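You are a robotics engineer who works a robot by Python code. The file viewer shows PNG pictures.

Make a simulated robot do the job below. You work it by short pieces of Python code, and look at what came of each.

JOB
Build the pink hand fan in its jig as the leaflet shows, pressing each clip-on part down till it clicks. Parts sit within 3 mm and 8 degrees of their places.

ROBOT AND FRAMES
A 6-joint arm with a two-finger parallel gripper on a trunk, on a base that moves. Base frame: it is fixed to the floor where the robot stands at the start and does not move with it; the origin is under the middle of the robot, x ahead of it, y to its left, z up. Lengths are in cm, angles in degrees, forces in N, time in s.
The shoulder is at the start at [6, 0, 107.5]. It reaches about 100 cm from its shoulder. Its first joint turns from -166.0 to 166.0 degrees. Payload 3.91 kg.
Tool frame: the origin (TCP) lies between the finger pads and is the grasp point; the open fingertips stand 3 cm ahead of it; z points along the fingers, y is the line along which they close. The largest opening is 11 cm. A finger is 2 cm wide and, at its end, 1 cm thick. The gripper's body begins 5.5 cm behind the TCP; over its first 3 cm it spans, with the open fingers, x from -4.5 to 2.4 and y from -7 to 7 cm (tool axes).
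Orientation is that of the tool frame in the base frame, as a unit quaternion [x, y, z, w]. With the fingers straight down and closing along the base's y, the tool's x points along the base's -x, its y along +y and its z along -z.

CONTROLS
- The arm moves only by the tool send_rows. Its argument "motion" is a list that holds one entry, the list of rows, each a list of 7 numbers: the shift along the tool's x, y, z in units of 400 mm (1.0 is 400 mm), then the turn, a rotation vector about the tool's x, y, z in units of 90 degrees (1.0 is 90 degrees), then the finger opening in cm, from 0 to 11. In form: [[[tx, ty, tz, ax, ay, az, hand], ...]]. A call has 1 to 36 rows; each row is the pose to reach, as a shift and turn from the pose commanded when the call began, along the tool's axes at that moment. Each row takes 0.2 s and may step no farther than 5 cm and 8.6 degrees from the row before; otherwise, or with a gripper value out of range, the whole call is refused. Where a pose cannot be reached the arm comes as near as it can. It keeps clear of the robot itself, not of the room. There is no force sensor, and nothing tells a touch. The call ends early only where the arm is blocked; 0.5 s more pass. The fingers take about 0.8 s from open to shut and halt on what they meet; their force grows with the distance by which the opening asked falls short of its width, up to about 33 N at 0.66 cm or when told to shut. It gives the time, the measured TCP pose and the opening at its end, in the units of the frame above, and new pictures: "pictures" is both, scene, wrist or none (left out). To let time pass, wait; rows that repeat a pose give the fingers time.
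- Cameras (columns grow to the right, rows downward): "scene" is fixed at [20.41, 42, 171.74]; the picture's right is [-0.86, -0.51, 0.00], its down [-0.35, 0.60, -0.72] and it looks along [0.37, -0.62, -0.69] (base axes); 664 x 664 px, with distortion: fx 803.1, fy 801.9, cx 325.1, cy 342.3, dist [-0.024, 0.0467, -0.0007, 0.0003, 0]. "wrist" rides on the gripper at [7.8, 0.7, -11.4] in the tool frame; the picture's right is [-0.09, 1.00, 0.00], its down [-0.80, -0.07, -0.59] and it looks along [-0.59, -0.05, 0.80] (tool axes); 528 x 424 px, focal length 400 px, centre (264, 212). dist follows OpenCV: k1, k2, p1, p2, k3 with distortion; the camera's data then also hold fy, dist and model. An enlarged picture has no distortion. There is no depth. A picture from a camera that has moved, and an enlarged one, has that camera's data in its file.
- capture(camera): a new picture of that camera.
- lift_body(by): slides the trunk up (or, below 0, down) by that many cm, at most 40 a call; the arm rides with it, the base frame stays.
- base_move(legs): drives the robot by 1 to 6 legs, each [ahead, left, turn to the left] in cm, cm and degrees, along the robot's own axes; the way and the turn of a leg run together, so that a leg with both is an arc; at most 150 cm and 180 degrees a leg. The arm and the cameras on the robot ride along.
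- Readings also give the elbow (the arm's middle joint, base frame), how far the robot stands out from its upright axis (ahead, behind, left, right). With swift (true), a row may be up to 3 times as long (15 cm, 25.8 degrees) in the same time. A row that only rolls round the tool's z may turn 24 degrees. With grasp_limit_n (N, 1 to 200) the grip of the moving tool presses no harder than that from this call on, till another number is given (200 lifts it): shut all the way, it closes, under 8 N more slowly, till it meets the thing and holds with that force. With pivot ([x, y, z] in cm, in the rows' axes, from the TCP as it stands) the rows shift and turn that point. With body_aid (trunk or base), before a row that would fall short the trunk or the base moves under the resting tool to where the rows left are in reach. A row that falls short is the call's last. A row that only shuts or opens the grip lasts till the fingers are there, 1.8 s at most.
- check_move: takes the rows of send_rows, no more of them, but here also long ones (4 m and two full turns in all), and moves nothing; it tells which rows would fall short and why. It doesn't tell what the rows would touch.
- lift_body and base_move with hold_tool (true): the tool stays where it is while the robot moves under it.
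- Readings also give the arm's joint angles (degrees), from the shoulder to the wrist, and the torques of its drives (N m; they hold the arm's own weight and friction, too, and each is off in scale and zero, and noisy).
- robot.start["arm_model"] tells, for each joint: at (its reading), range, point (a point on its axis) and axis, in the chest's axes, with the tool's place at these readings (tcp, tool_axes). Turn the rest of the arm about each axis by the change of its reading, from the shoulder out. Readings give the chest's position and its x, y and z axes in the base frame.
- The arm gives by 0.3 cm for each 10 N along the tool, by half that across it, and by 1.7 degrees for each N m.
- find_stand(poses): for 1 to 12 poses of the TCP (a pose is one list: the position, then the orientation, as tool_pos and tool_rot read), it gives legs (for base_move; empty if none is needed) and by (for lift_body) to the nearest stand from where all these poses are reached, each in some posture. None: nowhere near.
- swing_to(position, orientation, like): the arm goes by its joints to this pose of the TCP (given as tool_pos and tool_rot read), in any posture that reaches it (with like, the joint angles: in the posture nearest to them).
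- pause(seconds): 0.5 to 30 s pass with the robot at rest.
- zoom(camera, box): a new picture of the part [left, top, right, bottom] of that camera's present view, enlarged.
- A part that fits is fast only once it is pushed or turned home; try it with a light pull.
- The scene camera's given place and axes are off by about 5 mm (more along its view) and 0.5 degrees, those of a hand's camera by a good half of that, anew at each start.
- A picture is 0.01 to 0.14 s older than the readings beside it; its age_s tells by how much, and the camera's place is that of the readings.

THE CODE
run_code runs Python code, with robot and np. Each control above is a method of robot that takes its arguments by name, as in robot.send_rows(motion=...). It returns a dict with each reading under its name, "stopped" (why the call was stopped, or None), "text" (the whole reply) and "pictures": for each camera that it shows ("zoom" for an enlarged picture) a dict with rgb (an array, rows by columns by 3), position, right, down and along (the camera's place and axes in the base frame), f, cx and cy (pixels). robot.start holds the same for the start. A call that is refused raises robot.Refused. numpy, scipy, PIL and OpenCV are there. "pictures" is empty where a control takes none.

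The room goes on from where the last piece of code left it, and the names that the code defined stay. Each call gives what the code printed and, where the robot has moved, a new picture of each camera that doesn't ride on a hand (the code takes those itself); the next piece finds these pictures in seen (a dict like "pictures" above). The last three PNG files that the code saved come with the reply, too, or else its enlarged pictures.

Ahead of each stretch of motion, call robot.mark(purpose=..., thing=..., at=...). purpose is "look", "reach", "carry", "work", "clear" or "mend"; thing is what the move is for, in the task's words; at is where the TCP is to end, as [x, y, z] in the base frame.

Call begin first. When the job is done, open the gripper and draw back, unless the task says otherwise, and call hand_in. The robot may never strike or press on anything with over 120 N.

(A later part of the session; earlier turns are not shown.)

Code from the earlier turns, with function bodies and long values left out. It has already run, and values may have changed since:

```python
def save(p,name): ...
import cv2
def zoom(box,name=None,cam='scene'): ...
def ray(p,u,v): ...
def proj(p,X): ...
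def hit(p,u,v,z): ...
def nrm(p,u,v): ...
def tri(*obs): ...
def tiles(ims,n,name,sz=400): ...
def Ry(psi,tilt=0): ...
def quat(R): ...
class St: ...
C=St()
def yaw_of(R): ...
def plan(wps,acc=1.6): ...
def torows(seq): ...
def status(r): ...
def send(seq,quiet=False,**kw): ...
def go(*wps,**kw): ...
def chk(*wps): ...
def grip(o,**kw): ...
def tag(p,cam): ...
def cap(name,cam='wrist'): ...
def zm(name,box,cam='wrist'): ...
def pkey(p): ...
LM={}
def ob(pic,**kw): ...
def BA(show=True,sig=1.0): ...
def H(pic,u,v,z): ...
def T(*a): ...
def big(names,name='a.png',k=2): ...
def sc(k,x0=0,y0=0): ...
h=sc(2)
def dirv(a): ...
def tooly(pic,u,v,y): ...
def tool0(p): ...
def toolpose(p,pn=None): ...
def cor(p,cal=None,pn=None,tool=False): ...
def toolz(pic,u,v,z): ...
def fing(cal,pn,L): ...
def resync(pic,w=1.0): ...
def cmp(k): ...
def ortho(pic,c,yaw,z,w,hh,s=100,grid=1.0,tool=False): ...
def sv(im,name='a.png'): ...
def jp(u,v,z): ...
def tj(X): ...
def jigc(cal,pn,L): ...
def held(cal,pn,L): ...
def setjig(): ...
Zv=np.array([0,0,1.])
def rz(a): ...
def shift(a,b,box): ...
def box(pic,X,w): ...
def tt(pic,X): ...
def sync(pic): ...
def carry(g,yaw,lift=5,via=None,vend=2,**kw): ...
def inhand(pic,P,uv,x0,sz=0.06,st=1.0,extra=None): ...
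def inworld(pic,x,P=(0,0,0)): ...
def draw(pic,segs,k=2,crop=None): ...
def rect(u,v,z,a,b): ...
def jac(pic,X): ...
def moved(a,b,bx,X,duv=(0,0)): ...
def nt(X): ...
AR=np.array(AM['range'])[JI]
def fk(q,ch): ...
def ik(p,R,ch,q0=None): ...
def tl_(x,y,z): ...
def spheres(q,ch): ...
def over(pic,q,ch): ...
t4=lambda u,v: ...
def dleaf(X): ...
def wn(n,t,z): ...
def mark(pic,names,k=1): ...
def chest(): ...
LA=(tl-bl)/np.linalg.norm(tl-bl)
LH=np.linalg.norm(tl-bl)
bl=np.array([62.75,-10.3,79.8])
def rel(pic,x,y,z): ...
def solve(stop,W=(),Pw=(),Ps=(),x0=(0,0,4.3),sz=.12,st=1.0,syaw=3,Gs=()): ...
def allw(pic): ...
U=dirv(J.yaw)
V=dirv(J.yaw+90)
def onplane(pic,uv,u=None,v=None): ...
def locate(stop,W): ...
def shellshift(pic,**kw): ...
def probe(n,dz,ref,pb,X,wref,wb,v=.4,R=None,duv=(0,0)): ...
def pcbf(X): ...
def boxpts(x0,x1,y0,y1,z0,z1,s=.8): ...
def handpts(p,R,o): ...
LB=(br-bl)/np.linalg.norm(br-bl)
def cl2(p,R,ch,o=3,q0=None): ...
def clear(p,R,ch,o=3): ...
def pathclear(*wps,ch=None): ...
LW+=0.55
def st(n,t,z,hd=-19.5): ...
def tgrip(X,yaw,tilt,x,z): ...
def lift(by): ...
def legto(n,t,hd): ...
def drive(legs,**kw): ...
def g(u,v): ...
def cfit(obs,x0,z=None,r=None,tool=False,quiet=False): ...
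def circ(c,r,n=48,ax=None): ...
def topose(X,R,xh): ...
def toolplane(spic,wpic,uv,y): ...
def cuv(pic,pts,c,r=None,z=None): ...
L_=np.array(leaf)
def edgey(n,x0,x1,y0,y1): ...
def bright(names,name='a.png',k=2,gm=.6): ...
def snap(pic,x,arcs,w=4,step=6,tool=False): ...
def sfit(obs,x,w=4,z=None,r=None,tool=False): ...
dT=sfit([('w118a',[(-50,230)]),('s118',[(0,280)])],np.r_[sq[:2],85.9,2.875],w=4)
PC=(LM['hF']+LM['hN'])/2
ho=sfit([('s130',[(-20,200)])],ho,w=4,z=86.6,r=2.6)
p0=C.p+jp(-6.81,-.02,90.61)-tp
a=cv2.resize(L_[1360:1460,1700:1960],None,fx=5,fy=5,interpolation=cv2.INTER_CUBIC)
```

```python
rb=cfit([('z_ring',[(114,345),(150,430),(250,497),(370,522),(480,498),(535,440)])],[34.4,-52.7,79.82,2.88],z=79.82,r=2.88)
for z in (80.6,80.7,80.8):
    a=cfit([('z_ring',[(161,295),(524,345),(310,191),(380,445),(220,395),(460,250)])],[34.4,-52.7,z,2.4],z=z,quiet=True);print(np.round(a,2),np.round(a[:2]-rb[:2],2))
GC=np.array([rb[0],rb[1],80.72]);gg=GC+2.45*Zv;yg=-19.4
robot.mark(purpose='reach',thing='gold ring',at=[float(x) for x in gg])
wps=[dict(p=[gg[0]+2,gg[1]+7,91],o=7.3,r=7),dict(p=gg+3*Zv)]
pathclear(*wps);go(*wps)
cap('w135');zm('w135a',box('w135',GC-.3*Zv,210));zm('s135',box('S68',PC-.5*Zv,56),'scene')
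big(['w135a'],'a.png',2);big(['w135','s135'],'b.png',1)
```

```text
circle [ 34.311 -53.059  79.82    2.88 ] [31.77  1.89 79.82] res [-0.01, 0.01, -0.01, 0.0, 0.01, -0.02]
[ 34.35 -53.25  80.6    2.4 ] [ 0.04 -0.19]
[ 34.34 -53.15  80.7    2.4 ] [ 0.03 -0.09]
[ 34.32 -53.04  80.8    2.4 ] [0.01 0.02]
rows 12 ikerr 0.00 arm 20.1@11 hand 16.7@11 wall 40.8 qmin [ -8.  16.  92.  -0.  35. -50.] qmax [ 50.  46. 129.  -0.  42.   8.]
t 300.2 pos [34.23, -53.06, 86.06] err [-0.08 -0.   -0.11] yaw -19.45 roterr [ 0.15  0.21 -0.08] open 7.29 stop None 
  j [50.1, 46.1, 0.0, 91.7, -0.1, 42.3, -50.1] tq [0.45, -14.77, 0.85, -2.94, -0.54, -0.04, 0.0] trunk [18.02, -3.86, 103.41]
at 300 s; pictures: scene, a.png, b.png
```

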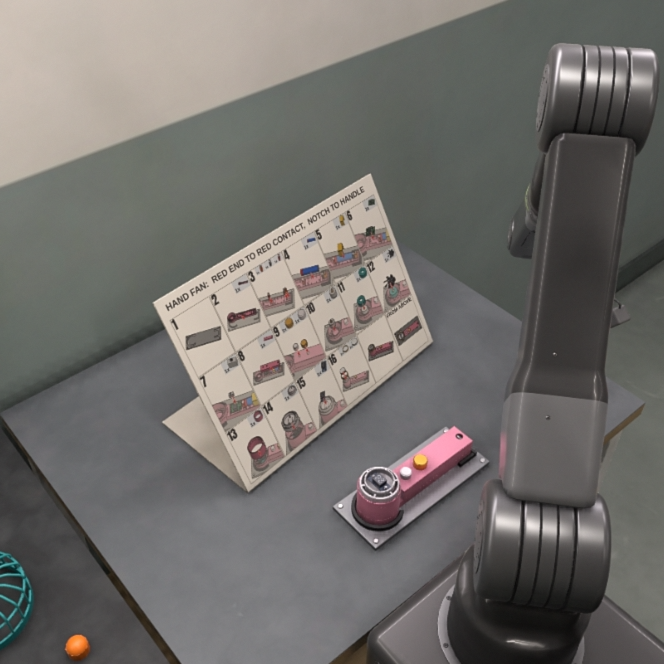

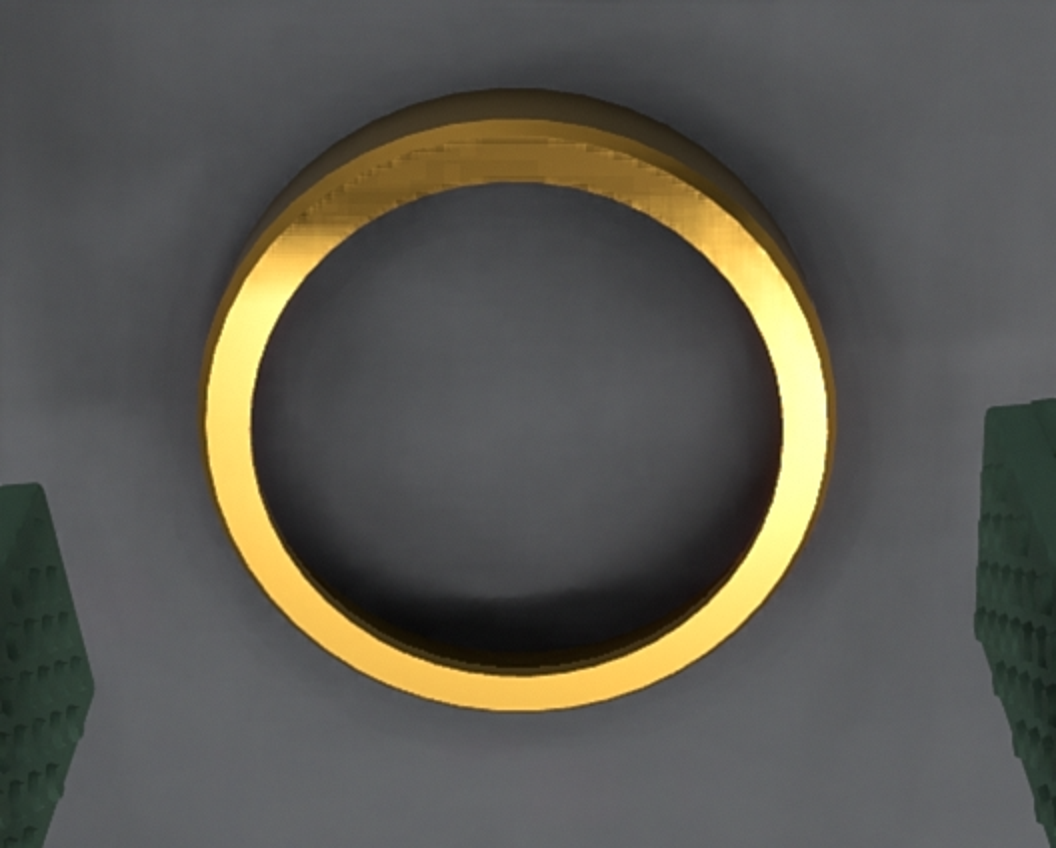

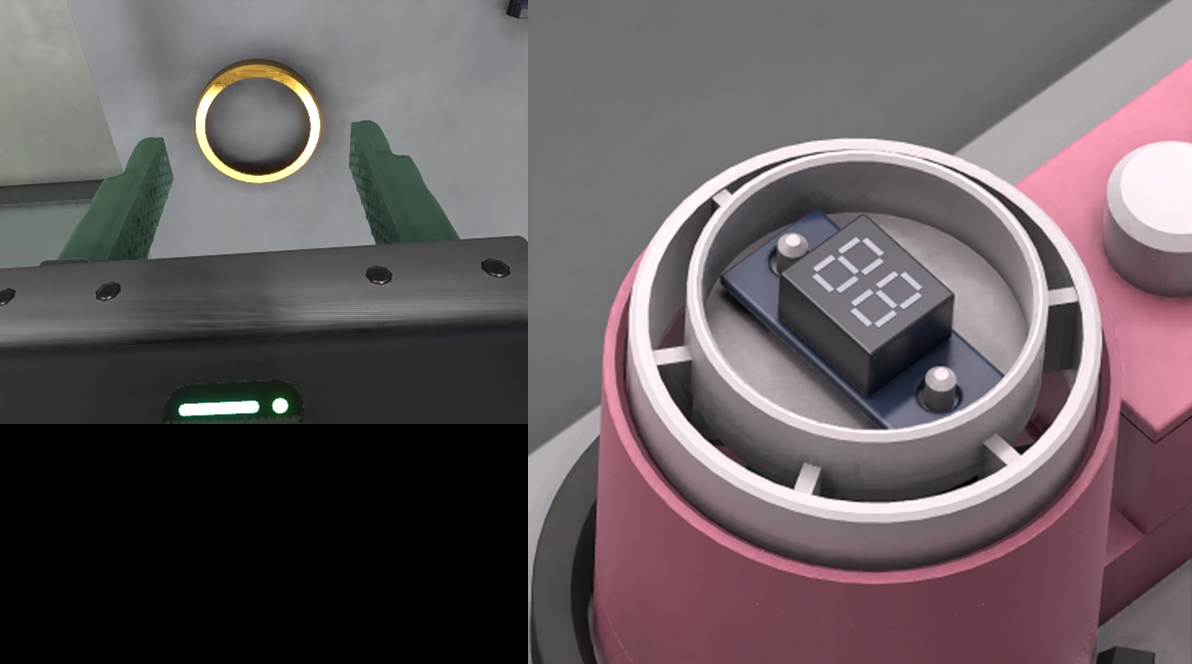

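```python
gi_=cfit([('w135a',[h(*p) for p in [(252,428),(781,425),(515,182),(520,675),(325,255),(712,255),(335,605),(705,603)]]),('z_ring',[(161,295),(524,345),(310,191),(380,445)])],[*GC,2.4])
go_=cfit([('w135a',[h(*p) for p in [(200,420),(837,415),(515,119)]])],[*GC,2.88],z=gi_[2]-.1)
ho=sfit([('s135',[(0,360)])],ho,w=4,z=86.6,r=2.6);dT=sfit([('s135',[(20,190)])],dT,w=5,z=85.87,r=2.875)
xh=tt('w135',gi_[:3]);print(xh);tp,tR=toolpose('w135');d=tR@(xh-np.array([0,0,2.42]))
go(dict(p=C.p+d+1.2*Zv,r=.8,v=2),dict(p=C.p+d,v=1),quiet=True)
grip(4.9)
cap('w136');zm('w136a',box('w136',GC-.3*Zv,260));big(['w136a'],'a.png',2)
```

```text
circle [ 34.324 -53.172  80.696   2.406] [31.87  1.94 80.7 ] res [-0.0, -0.02, -0.01, 0.01, 0.01, 0.04, -0.01, -0.01, 0.01, -0.0, 0.01, -0.0]
circle [ 34.339 -53.168  80.596   2.895] [31.86  1.95 80.6 ] res [0.0, 0.0, 0.0]
circle [ 45.773 -16.235  86.6     2.616] [-6.75  0.   86.6 ] n 60 mad 0.005
circle [ 45.763 -16.203  85.87    2.876] [-6.780e+00 -2.000e-02  8.587e+01] n 29 mad 0.006
[-0.226 -0.056  5.454]
t 302.1 pos [34.61, -53.26, 83.28] err [ 0.11 -0.08  0.15] yaw -19.45 roterr [ 0.    0.   -0.08] open 5.74 stop None 
  j [49.9, 49.7, 0.0, 91.6, 0.0, 38.7, -50.0] tq [-0.02, -15.78, 0.52, -3.05, -0.57, -0.07, -0.01] trunk [18.03, -3.87, 103.41]
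at 302 s; pictures: scene, a.png
```

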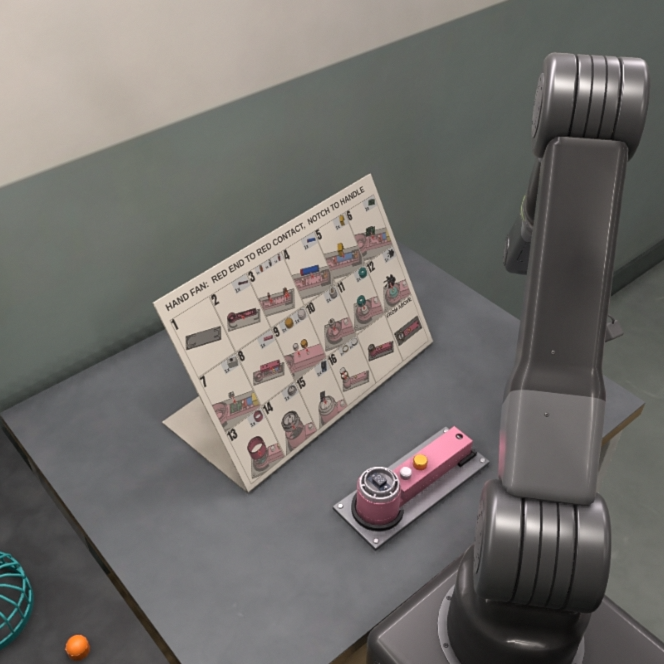

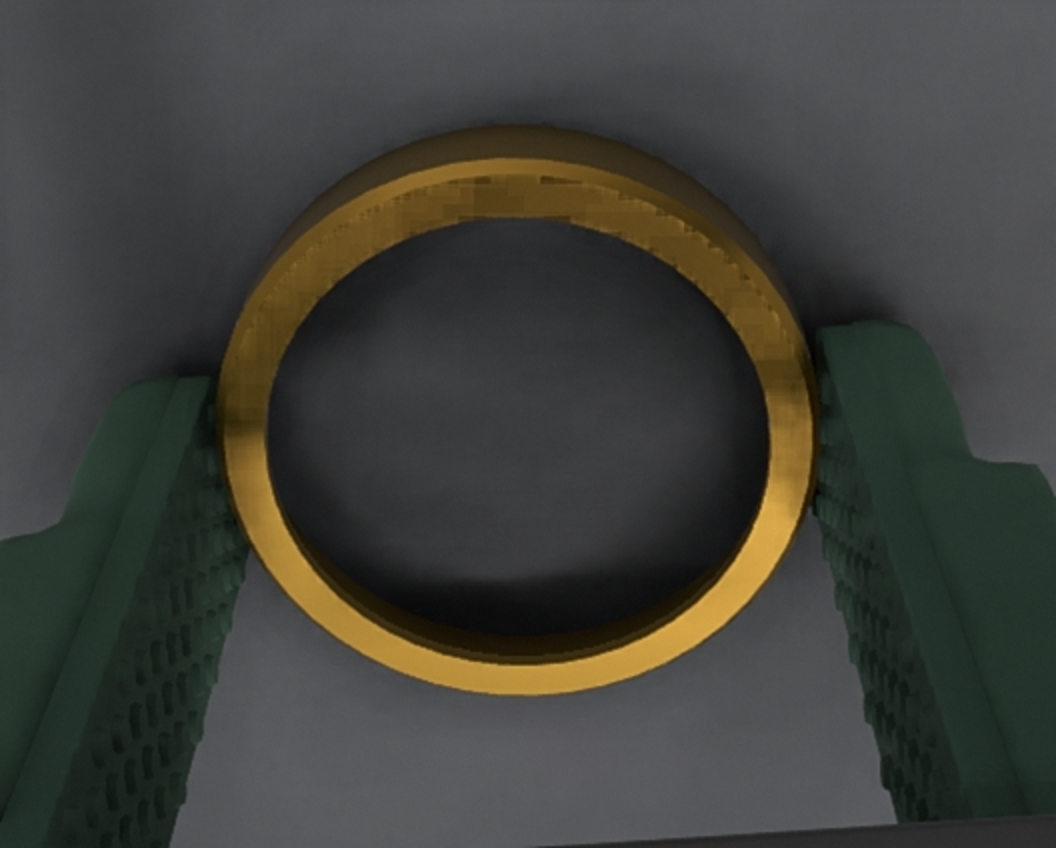

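```python
gh_=cfit([('w136a',[h(*p) for p in [(267,440),(769,437),(517,217),(524,664),(335,285),(700,280),(345,600),(700,597)]])],[0,0,2.4,2.4],r=2.405,tool=True)
HG=.92
pk=topose([*dT[:2],86.98+HG],Ry(yg),[gh_[0],gh_[1],2.48])
robot.mark(purpose='carry',thing='gold ring',at=[float(x) for x in pk-1.1*Zv])
wps=[dict(p=[*C.p[:2],92],r=4),dict(p=pk+2.3*Zv,r=1.3),dict(p=pk,v=1.5)]
pathclear(*wps);go(*wps)
cap('w137');bw=box('w137',PC+.2*Zv,290);bs=box('S68',PC-.2*Zv,64);zm('w137a',bw);zm('s137',bs,'scene')
bright(['w137a','s137'],gm=.8)
```

```text
circle [0.11  0.009 2.364 2.405]  res [0.0, -0.02, -0.01, 0.01, 0.0, 0.03, -0.0, 0.0]
rows 14 ikerr 0.00 arm 19.0@0 hand 15.6@13 wall 40.6 qmin [-10.  18.  92.  -0.  27. -50.] qmax [ 50.  49. 131.  -0.  47.  10.]
t 305.4 pos [45.74, -16.18, 90.5] err [-0.12  0.07  0.12] yaw -19.45 roterr [ 0.    0.   -0.08] open 5.74 stop None 
  j [-9.5, 21.9, 0.0, 130.6, 0.0, 27.5, 9.4] tq [1.02, -6.02, 0.27, -1.82, -0.37, -0.01, -0.01] trunk [17.96, -3.68, 103.37]
at 305 s; pictures: scene
```

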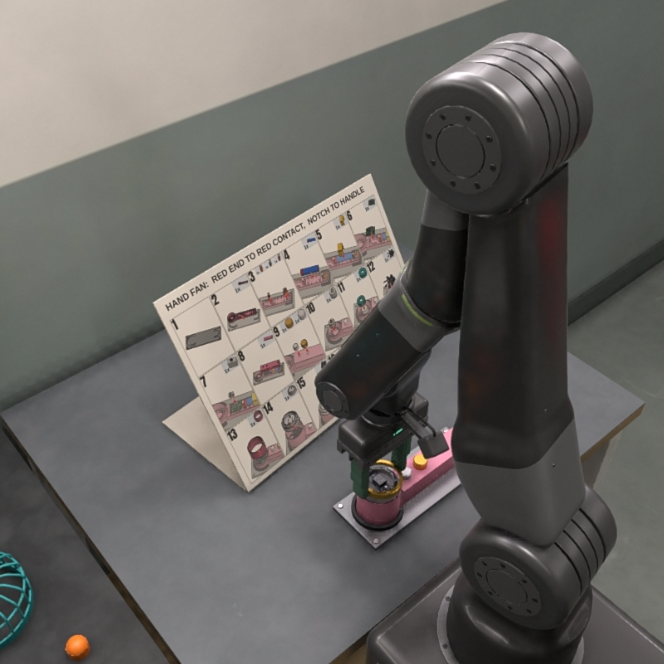

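View /workdir/runs/start0/a.png

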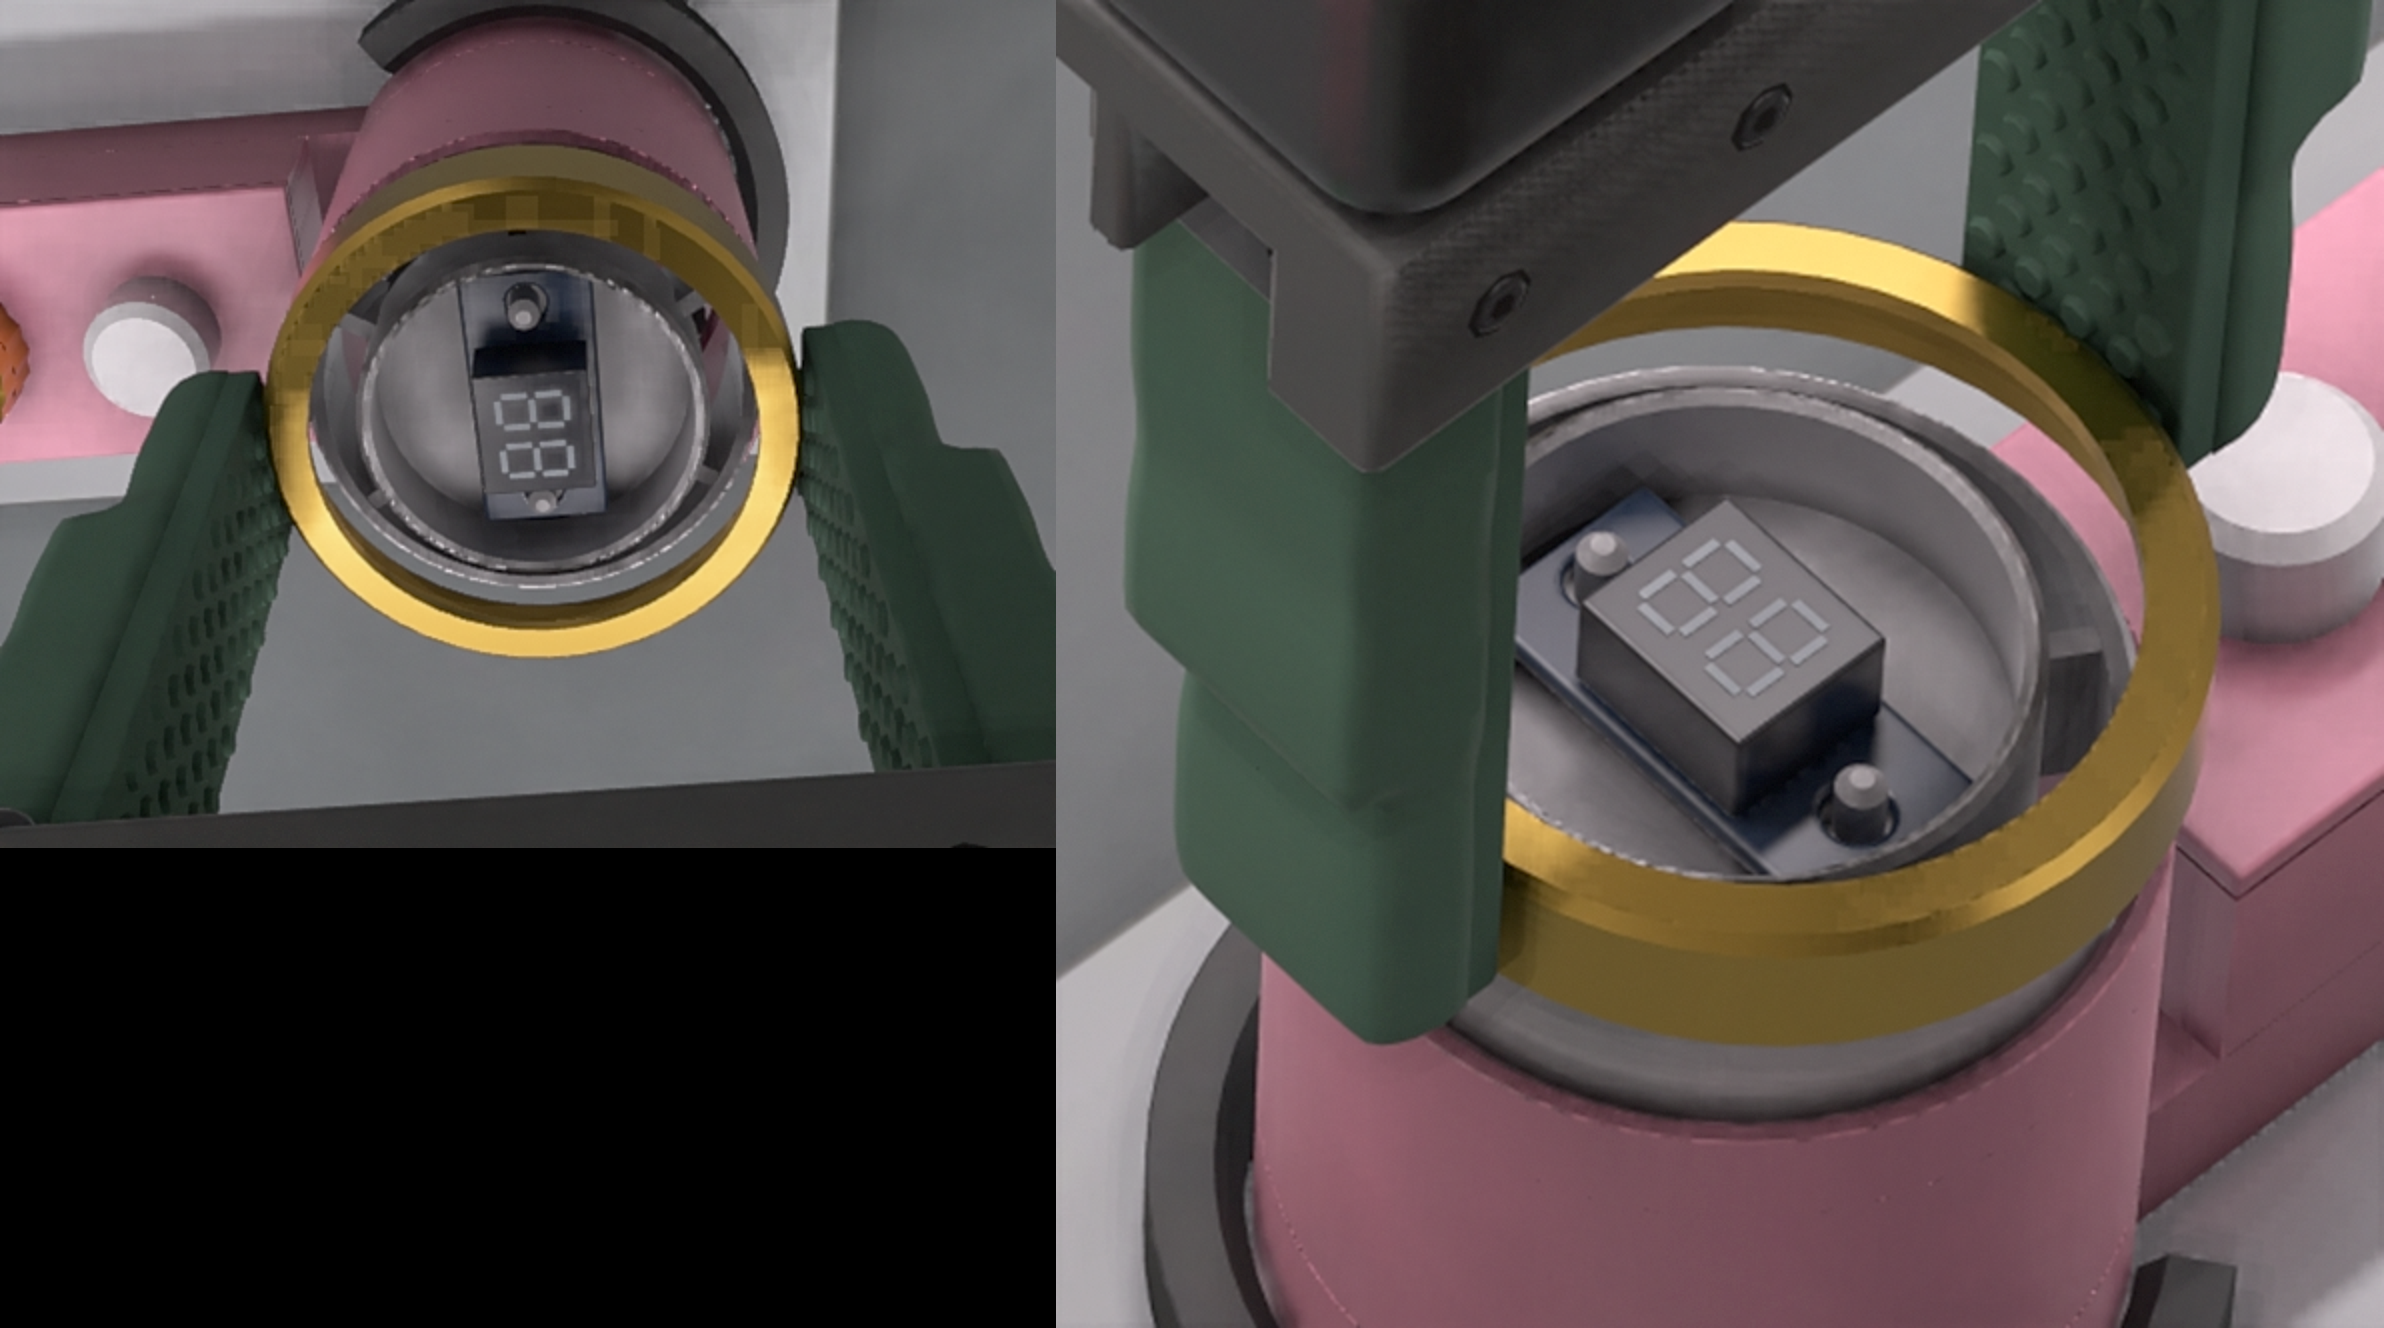

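```python
LM['hF']=H('s137',*g(1603,546),86.98);LM['hN']=H('s137',*g(1862,778),86.98);print(tj(LM['hF']),tj(LM['hN']))
locate('w137',[('w137a','hF',h(542,504)),('w137a','hN',h(523,318)),('w137a','kN',h(358,42))][:2])
gt_=cfit([('w137a',[h(*p) for p in [(309,435),(760,432),(532,229),(540,629),(375,288),(695,285),(380,572),(695,570)]]),('s137',[g(*p) for p in [(1745,270),(1770,883),(2143,600),(2040,365),(2040,800),(1540,820)]])],[*dT[:2],88,2.405])
gt_=sfit([('w137a',[(0,360)]),('s137',[(-100,125)])],gt_,w=2)
gb_=cfit([('w137a',[h(*p) for p in [(535,144),(440,160),(630,160)]]),('s137',[g(*p) for p in [(1765,1046),(1550,1000),(2000,990),(2150,860)]])],[*dT[:2],87.1,2.89],r=2.89)
print(tt('w137',gt_[:3]),'hub',tj(ho[:3]),'duct',tj(dT[:3]))
```

```text
[-6.77  1.18 86.98] [-6.75 -1.19 86.98]
pose corr [-0.01 -0.02  0.   -0.    0.    0.  ] res [0.1, 0.0, -0.2, -0.0]
circle [ 45.526 -16.062  88.257   2.383] [-6.83 -0.29 88.26] res [0.01, -0.01, -0.01, 0.0, -0.02, 0.02, -0.01, -0.01, -0.01, -0.01, -0.01, 0.06, 0.0, 0.02]
circle [ 45.556 -16.087  88.207   2.393] [-6.82 -0.25 88.21] n 95 mad 0.006
circle [ 45.557 -15.987  87.373   2.89 ] [-6.91 -0.28 87.37] res [0.01, 0.04, -0.01, 0.01, -0.0, -0.02, -0.03]
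[0.117 0.006 2.306] hub [-6.75  0.   86.6 ] duct [-6.780e+00 -2.000e-02  8.587e+01]
at 305 s; pictures: none, as the robot has not moved
```

```python
p0=C.p+.07*U+.25*V;X=np.array(gt_[:3]);wb=(150,240,390,335)
robot.mark(purpose='work',thing='gold ring',at=[float(x) for x in p0-1.4*Zv])
go(dict(p=p0-.4*Zv,v=.5,r=.1),dict(p=p0-1.15*Zv,v=.35),quiet=True)
zm('s138',bs,'scene');zm('w138',bw);r=C.last
print('finger',moved('s137','s138',(70,300,215,500),X,(.07,.25)),r['tool_pos'],r['joint torques'],'display',shift('s137','s138',(290,260,400,360)))
g2=sfit([('s138',[(-100,125)])],gt_+np.r_[.07*U+.25*V-1.15*Zv,0],w=8,z=gt_[2]-1.15,r=2.393)
bright(['w138','s138'],k=1,gm=.8)
```

```text
finger dz -0.94 side 0.05 q 0.84 [45.96, -16.29, 89.19] [1.5, -7.15, 0.5, -0.98, -0.22, 0.04, -0.16] display [ 4.84 -6.24  0.81]
circle [ 45.707 -16.229  87.057   2.391] [-6.730e+00 -6.000e-02  8.706e+01] n 38 mad 0.009
at 308 s; pictures: scene, a.png
```

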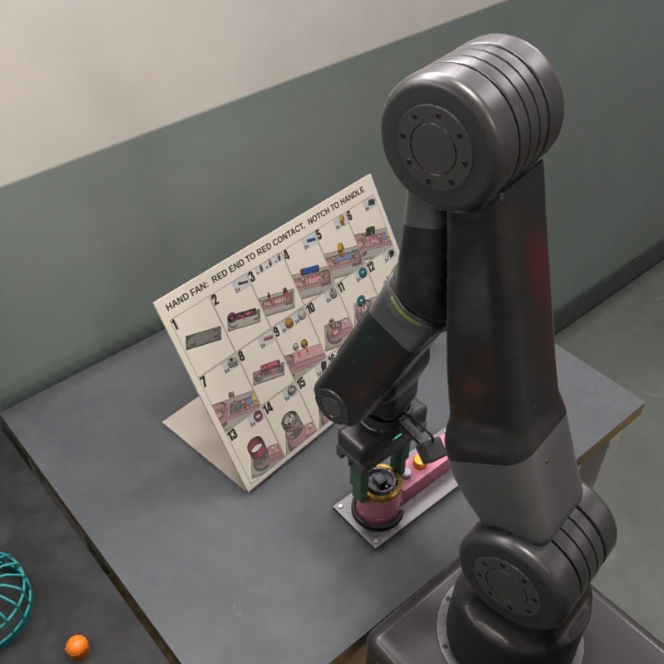

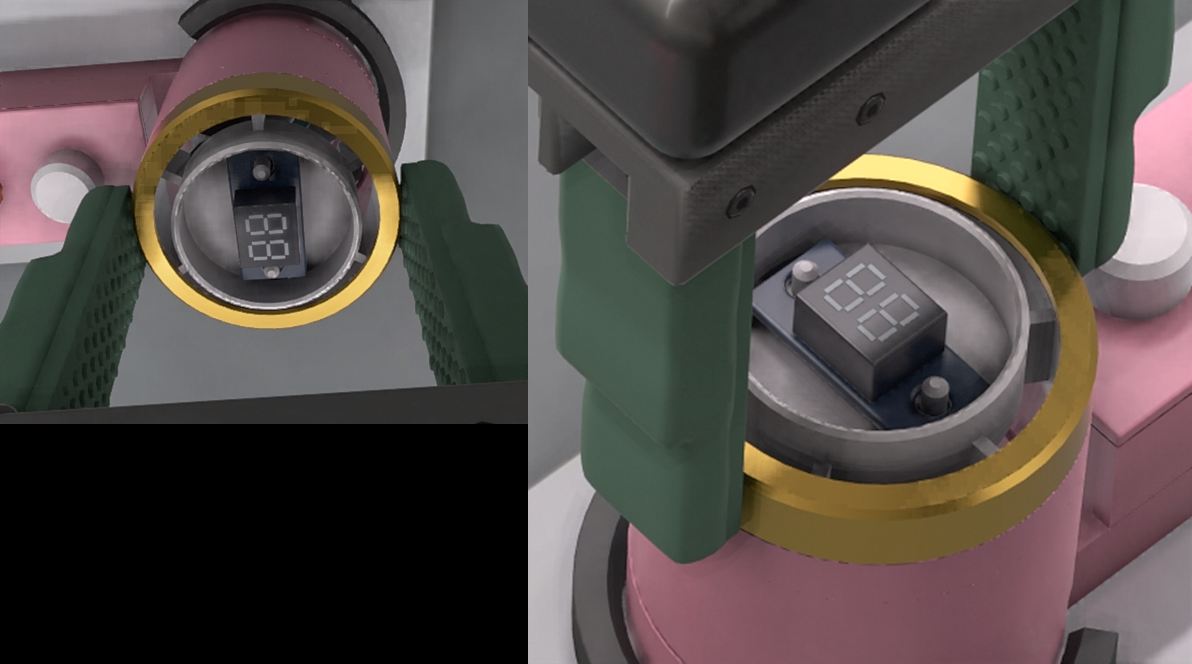

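```python
X=np.array(g2[:3]);pb=(240,470,520,555);wb=(140,255,400,332)
probe('139',-2.1,'s138',pb,X,'w138',wb)
print('finger',moved('s138','s139',(70,340,205,540),X),'display',shift('s138','s139',(290,260,400,360)))
zm('s139z',box('S68',jp(-8.3,-2.3,86),30),'scene')
bright(['w139','s139','s139z'],k=1,gm=.8)
```

```text
cmd -2.10 dz -0.08 side 0.05 q 0.97 in hand [-0.54  4.1   0.98] z 88.95 tq -3.29 -0.18 None
finger dz -0.23 side 0.01 q 0.96 display [-3.25  2.92  0.98]
at 308 s; pictures: scene, a.png
```

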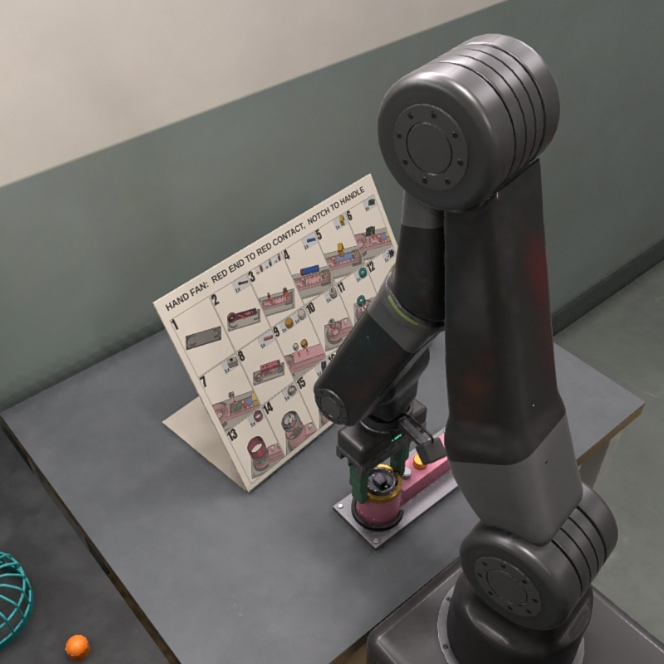

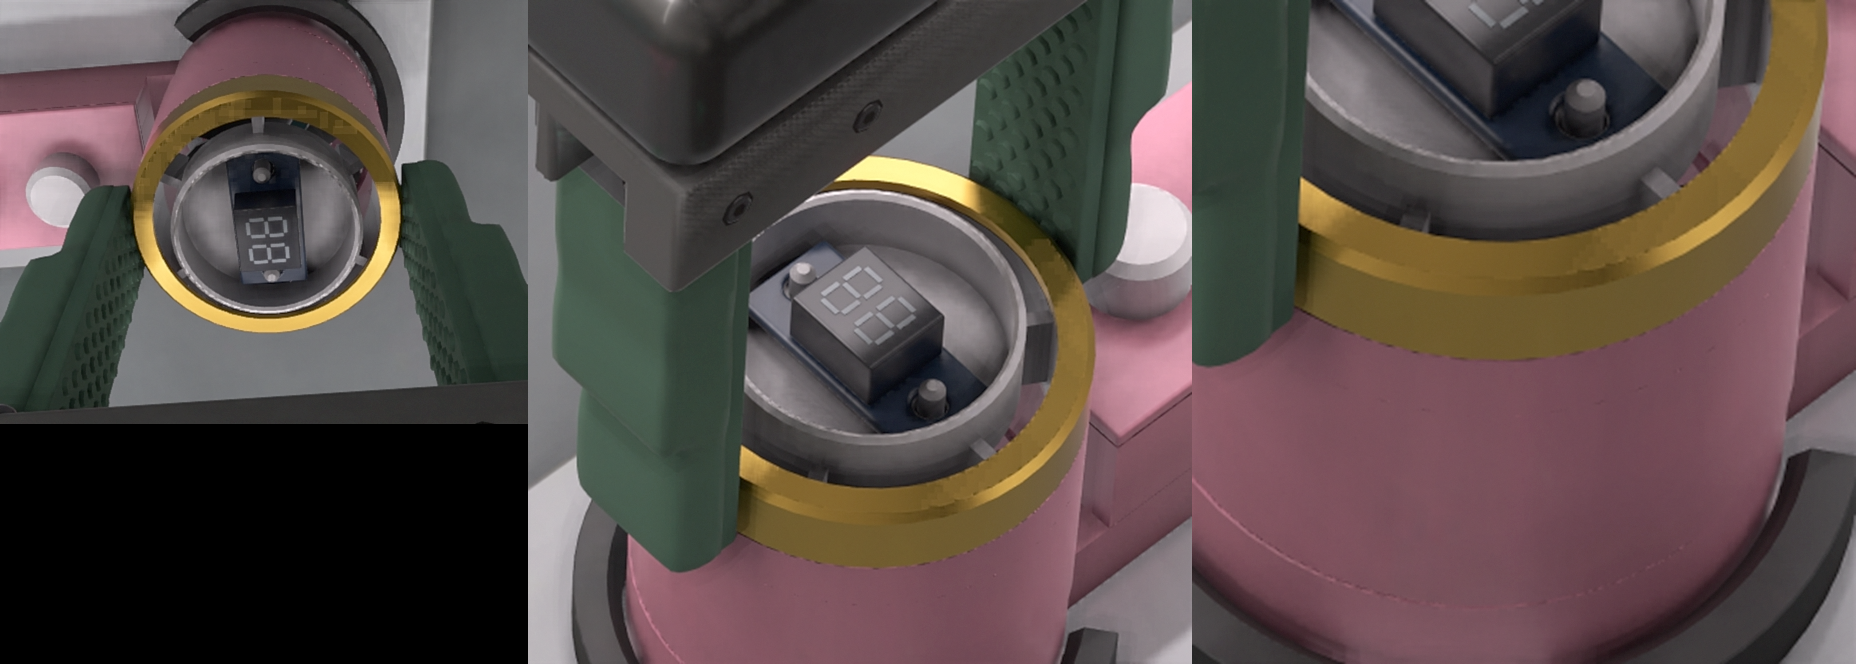

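```python
print(shift('s138','s139',pb),shift('s138','s139',(95,560,200,655)))
probe('140',-1.05,'s139',pb,X,'w139',wb)
print('ring',shift('s139','s140',pb),'display',shift('s139','s140',(290,260,400,360)),'cover',shift('s139','s140',(565,390,640,470)))
zm('s140z',box('S68',jp(-8.3,-2.3,86),30),'scene')
bright(['w140','s140','s140z'],k=1,gm=.8)
```

```text
[-4.15  3.8   0.97] [0.01 0.95 0.87]
cmd -1.05 dz 0.43 side 0.07 q 0.99 in hand [-0.16 -0.22  0.99] z 89.22 tq -7.53 -1.77 None
ring [ -3.19 -21.     0.99] display [ -3.06 -20.11   0.98] cover [  1.08 -17.47   0.99]
at 312 s; pictures: scene, a.png
```

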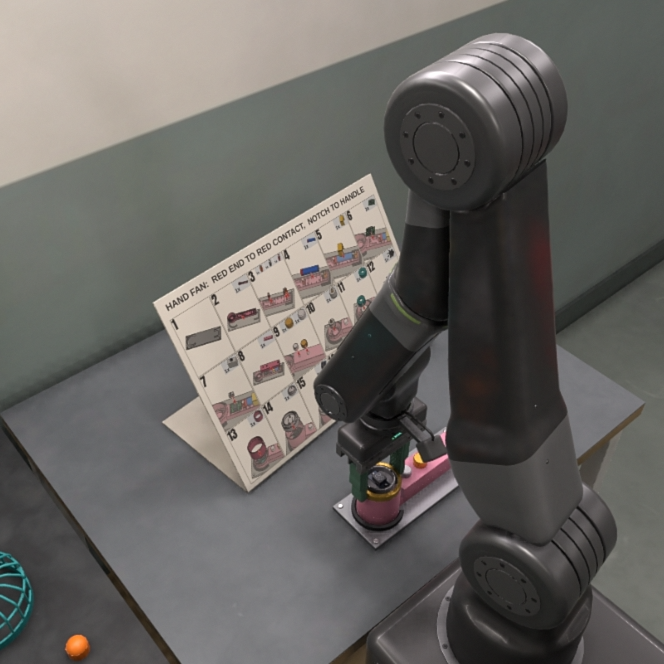

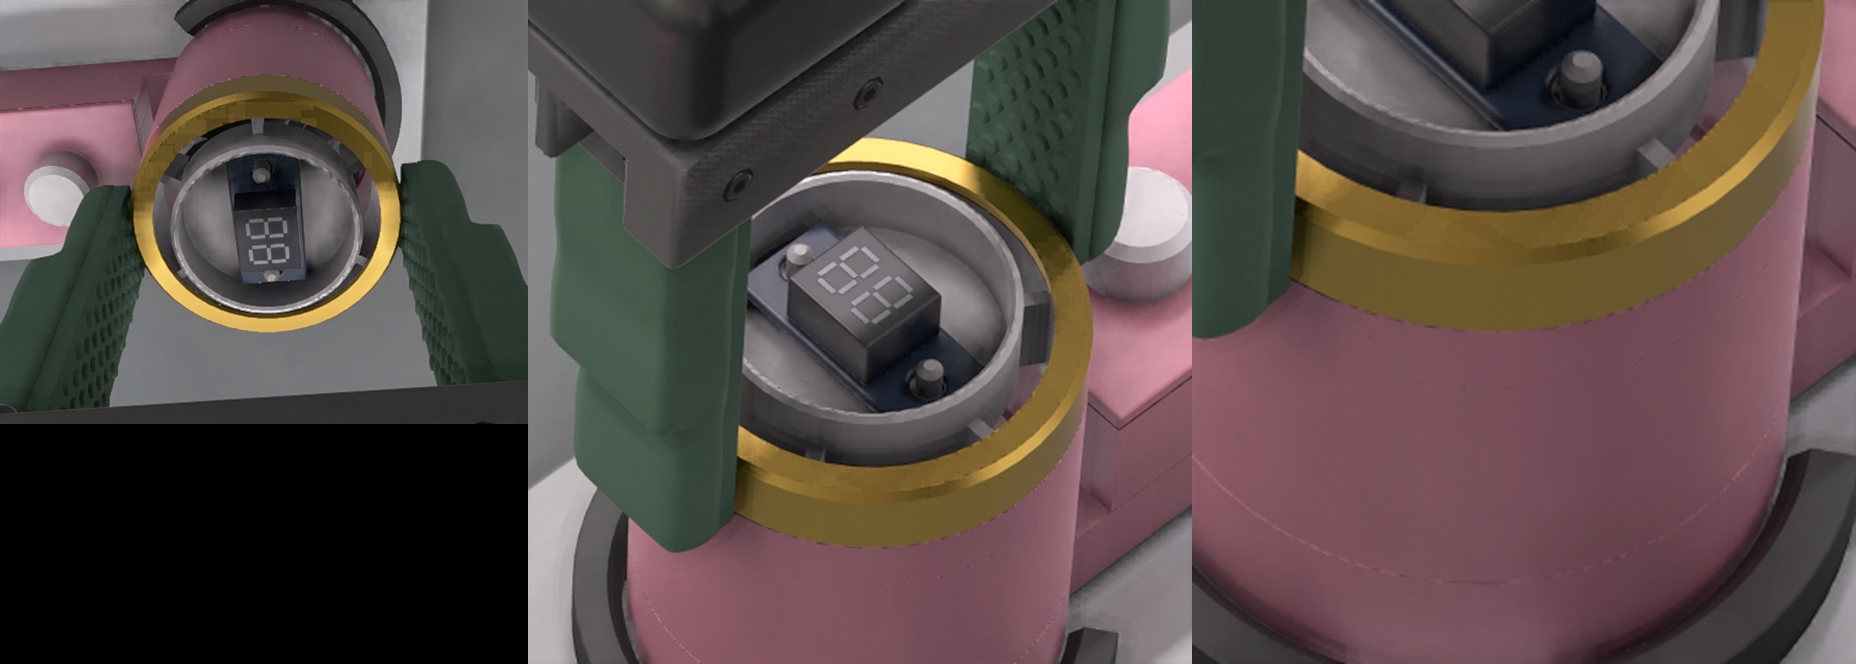

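```python
robot.mark(purpose='clear',thing='gold ring',at=[float(x) for x in p0+2*Zv])
go(dict(p=p0-1.48*Zv,v=.5),quiet=True);grip(6.7,quiet=True)
zm('s141',bs,'scene');zm('s141z',box('S68',jp(-8.3,-2.3,86),30),'scene')
print('ring',shift('s139','s141',pb),'display',shift('s139','s141',(290,260,400,360)),'cover',shift('s139','s141',(565,390,640,470)))
lb=cfit([('w60l',[h(*p) for p in [(540,221),(430,243),(650,245),(350,320),(725,322)]])],[74.3,-68.2,79.85,2.15],z=79.85);print(nt(lb[:3]))
LN=np.array([lb[0],lb[1],83.3])
for n,t in [(18.2,-8),(18.2,-12),(18.2,-15),(18.2,-17),(16,-20),(13,-25),(20,-14)]:
    ch=st(n,t,112.4);print(n,t,'leg %.1f'%(np.hypot(38.5-n,-39.3-t)-28),'|',clear(LN,Ry(-19.5),ch,5.5),'| jig',clear(jp(-6.8,0,90),Ry(-19.5),ch)[:30])
big(['s141','s141z'],'a.png',1)
```

```text
ring [-1.69  0.31  0.99] display [-0.86  1.43  0.98] cover [0.61 0.23 0.99]
circle [ 74.384 -68.188  79.85    2.157] [32.21 44.72 79.85] res [-0.03, 0.03, 0.0, -0.01, 0.0]
[ 92.9 -39.4  79.9]
18.2 -8 leg 9.3 | err 0.0 j3 22 j5 72 j6 -20 arm -1.8 hand 8.7 wall 0.7 | jig err 0.0 j3 130 j5 6 j6 33 arm 
18.2 -12 leg 6.0 | err 0.0 j3 28 j5 68 j6 -17 arm -1.1 hand 8.7 wall 1.1 | jig err 0.0 j3 128 j5 8 j6 40 arm 
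18.2 -15 leg 3.7 | err 0.0 j3 32 j5 66 j6 -14 arm -0.5 hand 8.7 wall 1.3 | jig err 0.0 j3 125 j5 11 j6 45 arm
18.2 -17 leg 2.2 | err 0.0 j3 35 j5 64 j6 -13 arm -0.2 hand 8.7 wall 1.5 | jig err 0.0 j3 124 j5 12 j6 48 arm
16 -20 leg 1.6 | err 0.0 j3 30 j5 67 j6 -10 arm -0.5 hand 8.7 wall 1.7 | jig err 0.0 j3 118 j5 17 j6 48 arm
13 -25 leg 1.2 | err 0.0 j3 23 j5 71 j6 -6 arm -0.4 hand 8.7 wall 1.7 | jig err 0.0 j3 109 j5 24 j6 50 arm
20 -14 leg 3.3 | err 0.0 j3 37 j5 63 j6 -16 arm 0.0 hand 8.7 wall 1.2 | jig err 0.0 j3 129 j5 7 j6 46 arm
at 315 s; pictures: scene, a.png
```

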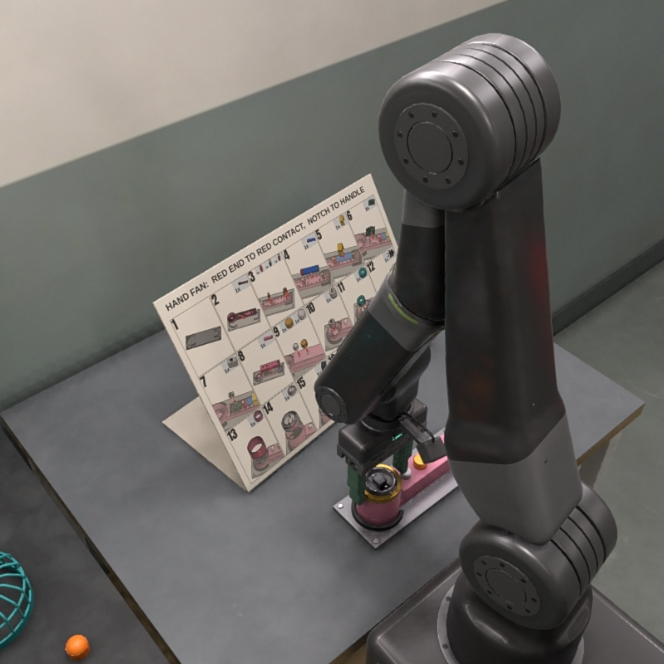

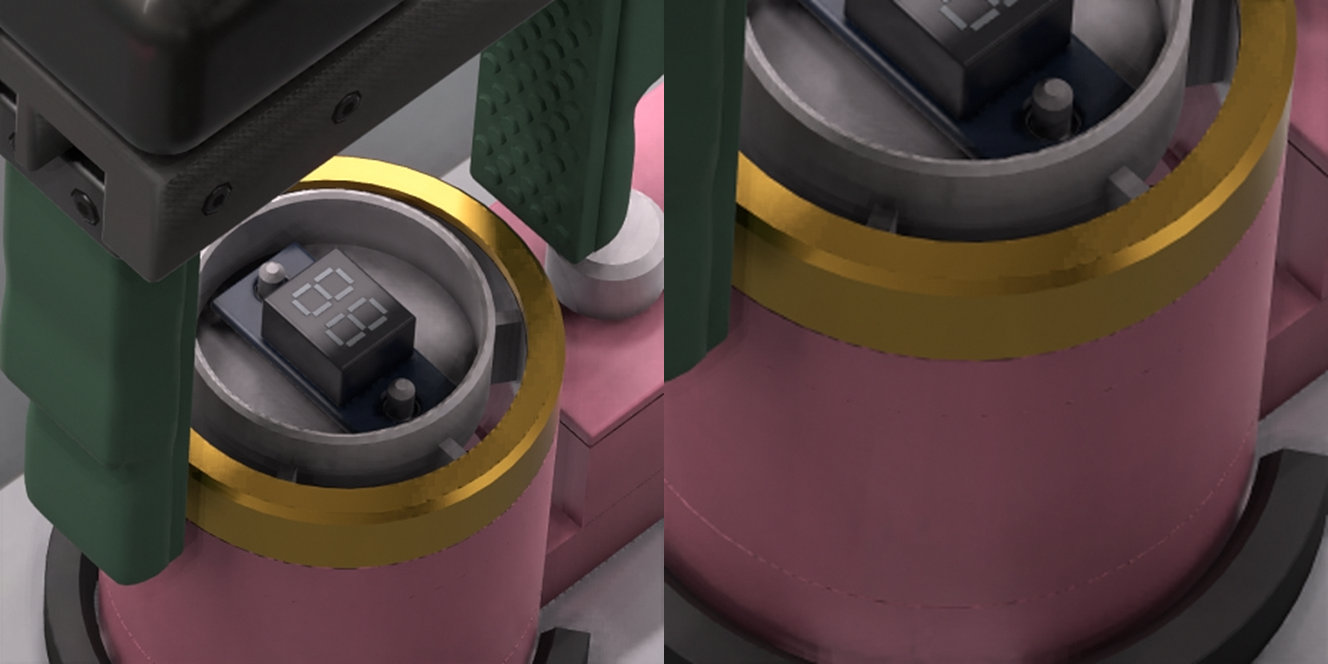

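```python
print(AR, nt(bl), nt(bl+LH*LA), nt(bl+LH*LA+LW*LB))
LT=np.array([lb[0],lb[1],80.8])
def ev(n,t,hd,y,tl,z=112.4):
    ch=st(n,t,z,hd);p,R=tgrip(LT,y,tl,0,2.65);q,e,a,b,w=cl2(p,R,ch,5.5);S=spheres(q,ch);S=S[S[:,4]<5];d=dleaf(S[:,:3])-S[:,3];i=d.argmin()
    return 'err %.1f j3 %.0f j4 %.0f arm %.1f (link %d at %s) hand %.1f wall %.1f'%(e,q[2],q[3],a,S[i,4],nt(S[i,:3]),b,w)
for n,t,hd in [(18.2,-15,-19.5),(19,-15,-19.5),(18.2,-16,-30),(20,-14,-19.5)]:
    print(n,t,hd)
    for y,tl in [(-19.5,0),(70.5,0),(70.5,5),(70.5,8),(70.5,11),(100,8)]: print('   ',y,tl,ev(n,t,hd,y,tl))
for n,t,hd in [(10,-40,-19.5),(13,-56,-10),(20,-65,10),(25,-68,15),(30,-71,20)]:
    print(n,t,hd,'leg %.1f'%(np.hypot(38.5-n,max(0,-42.8-t))-28),ev(n,t,hd,-19.5,0),'| jig',clear(jp(-6.8,0,90),Ry(0),st(n,t,112.4,hd)))
```

```text
[[-164.  164.]
 [ -84.  118.]
 [   2.  152.]
 [-164.  164.]
 [-115.  115.]
 [-172.  172.]] [62.6 11.2 79.8] [ 77.4  13.2 106.3] [ 81.9 -28.7 106.3]
18.2 -15 -19.5
    -19.5 0 err 0.0 j3 32 j4 -0 arm -0.4 (link 3 at [ 82.9 -30.2 109.4]) hand 8.7 wall 1.3
    70.5 0 err 0.0 j3 32 j4 -0 arm -0.4 (link 3 at [ 82.9 -30.2 109.4]) hand 12.3 wall -0.1
    70.5 5 err 0.0 j3 29 j4 5 arm 0.7 (link 3 at [ 83.2 -32.  109.3]) hand 13.0 wall -0.1
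    70.5 8 err 0.0 j3 27 j4 8 arm 1.3 (link 3 at [ 81.6 -32.5 109.9]) hand 13.5 wall -0.1
    70.5 11 err 0.0 j3 25 j4 11 arm 2.0 (link 3 at [ 81.8 -33.6 109.7]) hand 14.0 wall -0.1
    100 8 err 0.0 j3 22 j4 6 arm 0.4 (link 3 at [ 82.8 -32.1 109. ]) hand 14.9 wall -1.0
19 -15 -19.5
    -19.5 0 err 0.0 j3 35 j4 -0 arm -0.1 (link 3 at [ 83.1 -30.2 109.7]) hand 8.7 wall 1.3
    70.5 0 err 0.0 j3 35 j4 -0 arm -0.1 (link 3 at [ 83.1 -30.2 109.7]) hand 12.3 wall -0.1
    70.5 5 err 0.0 j3 32 j4 5 arm 0.9 (link 3 at [ 83.4 -32.  109.7]) hand 13.0 wall -0.1
    70.5 8 err 0.0 j3 30 j4 8 arm 1.6 (link 3 at [ 81.9 -32.6 110.3]) hand 13.5 wall -0.1
    70.5 11 err 0.0 j3 28 j4 11 arm 2.2 (link 3 at [ 82.  -33.6 110.1]) hand 14.0 wall -0.1
    100 8 err 0.0 j3 25 j4 6 arm 0.8 (link 3 at [ 83.  -32.1 109.4]) hand 14.9 wall -1.0
18.2 -16 -30
    -19.5 0 err 0.0 j3 34 j4 -0 arm -0.1 (link 3 at [ 82.8 -30.5 109.6]) hand 8.7 wall 1.5
    70.5 0 err 0.0 j3 34 j4 -0 arm -0.1 (link 3 at [ 82.8 -30.5 109.6]) hand 12.3 wall -0.1
    70.5 5 err 0.0 j3 31 j4 5 arm 1.0 (link 3 at [ 83.1 -32.3 109.6]) hand 13.0 wall -0.1
    70.5 8 err 0.0 j3 29 j4 8 arm 1.8 (link 3 at [ 81.5 -32.9 110.2]) hand 13.5 wall -0.1
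    70.5 11 err 0.0 j3 27 j4 11 arm 2.5 (link 3 at [ 81.6 -34.  110. ]) hand 14.0 wall -0.1
    100 8 err 0.0 j3 24 j4 6 arm 0.9 (link 3 at [ 82.6 -32.5 109.3]) hand 14.9 wall -1.0
20 -14 -19.5
    -19.5 0 err 0.0 j3 37 j4 -0 arm 0.1 (link 3 at [ 83.4 -30.1 109.9]) hand 8.7 wall 1.2
    70.5 0 err 0.0 j3 37 j4 -0 arm 0.1 (link 3 at [ 83.4 -30.1 109.9]) hand 12.3 wall -0.1
    70.5 5 err 0.0 j3 34 j4 5 arm 1.1 (link 3 at [ 83.6 -31.9 109.9]) hand 13.0 wall -0.1
    70.5 8 err 0.0 j3 32 j4 8 arm 1.7 (link 3 at [ 82.2 -32.4 110.6]) hand 13.5 wall -0.1
    70.5 11 err 0.0 j3 30 j4 11 arm 2.3 (link 3 at [ 82.3 -33.5 110.3]) hand 14.0 wall -0.1
    100 8 err 0.0 j3 27 j4 6 arm 0.9 (link 3 at [ 83.3 -32.  109.7]) hand 14.9 wall -1.0
10 -40 -19.5 leg 0.5 err 0.0 j3 15 j4 -0 arm 1.3 (link 3 at [ 83.2 -33.8 106.3]) hand 8.7 wall 1.7 | jig err 0.0 j3 86 j5 40 j6 39 arm 20.5 hand 15.3 wall 45.6
13 -56 -10 leg 0.7 err 0.0 j3 21 j4 -0 arm 3.0 (link 3 at [ 84.2 -35.3 106.3]) hand 8.7 wall 1.7 | jig err 0.0 j3 63 j5 53 j6 48 arm 20.5 hand 15.3 wall 45.6
20 -65 10 leg 0.9 err 0.0 j3 38 j4 -0 arm 3.8 (link 3 at [ 85.7 -35.5 106.5]) hand 8.7 wall 1.7 | jig err 0.0 j3 54 j5 59 j6 56 arm 20.5 hand 15.3 wall 45.6
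25 -68 15 leg 0.6 err 0.0 j3 48 j4 -0 arm 4.2 (link 3 at [ 85.7 -35.8 107.1]) hand 8.7 wall 1.7 | jig err 0.0 j3 51 j5 60 j6 60 arm 20.5 hand 15.3 wall 45.6
30 -71 20 leg 1.5 err 0.0 j3 57 j4 -0 arm 4.5 (link 3 at [ 87.  -35.4 106.3]) hand 8.7 wall 1.7 | jig err 0.0 j3 47 j5 62 j6 64 arm 20.5 hand 15.3 wall 45.6
at 315 s; pictures: none, as the robot has not moved
```

```python
go(dict(p=C.p+3*Zv,v=2),quiet=True)
robot.mark(purpose='reach',thing='clear lens',at=[74.4,-68.3,83.5])
p_before=C.p.copy();lift(9);C.p=p_before+9*Zv
cap('w142');zm('w142a',box('w142',PC,150));zm('s142',bs,'scene')
leg=legto(18.2,-15.5,-19.5);print(leg)
r=drive([leg])
gl,Rl=tgrip(LT,70.5,9,.3,2.62)
print(clear(gl,Rl,chest(),5.5))
big(['w142a','s142'],'a.png',2)
```

```text
t 317.3 pos [46.07, -16.58, 100.94] err [-0.01 -0.18  0.02] yaw -19.45 roterr [ 0.23 -0.04 -0.08] open 6.72 stop None 
  j [-8.8, 19.0, 0.0, 129.2, 0.5, 31.7, 8.3] tq [0.2, -6.29, 0.33, -2.51, -0.48, 0.06, -0.08] trunk [17.98, -3.77, 112.46]
[-0.0005589941924401378, -17.948090724324924, 0.042054629741869576]
t 319.1 pos [39.9, -33.48, 100.95] err [0. 0. 0.] yaw -19.58 roterr [0. 0. 0.] open 6.72 stop None 
  j [-9.0, 19.0, 0.0, 129.3, 0.2, 31.7, 8.8] tq [0.27, -6.33, 0.44, -2.43, -0.42, 0.03, 0.13] trunk [11.88, -20.78, 112.38]
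stand [ 18.1 -15.6 112.4] -19.652667758896776
err 0.0 j3 27 j5 72 j6 -109 arm 1.5 hand 13.4 wall -0.1
at 319 s; pictures: scene
```

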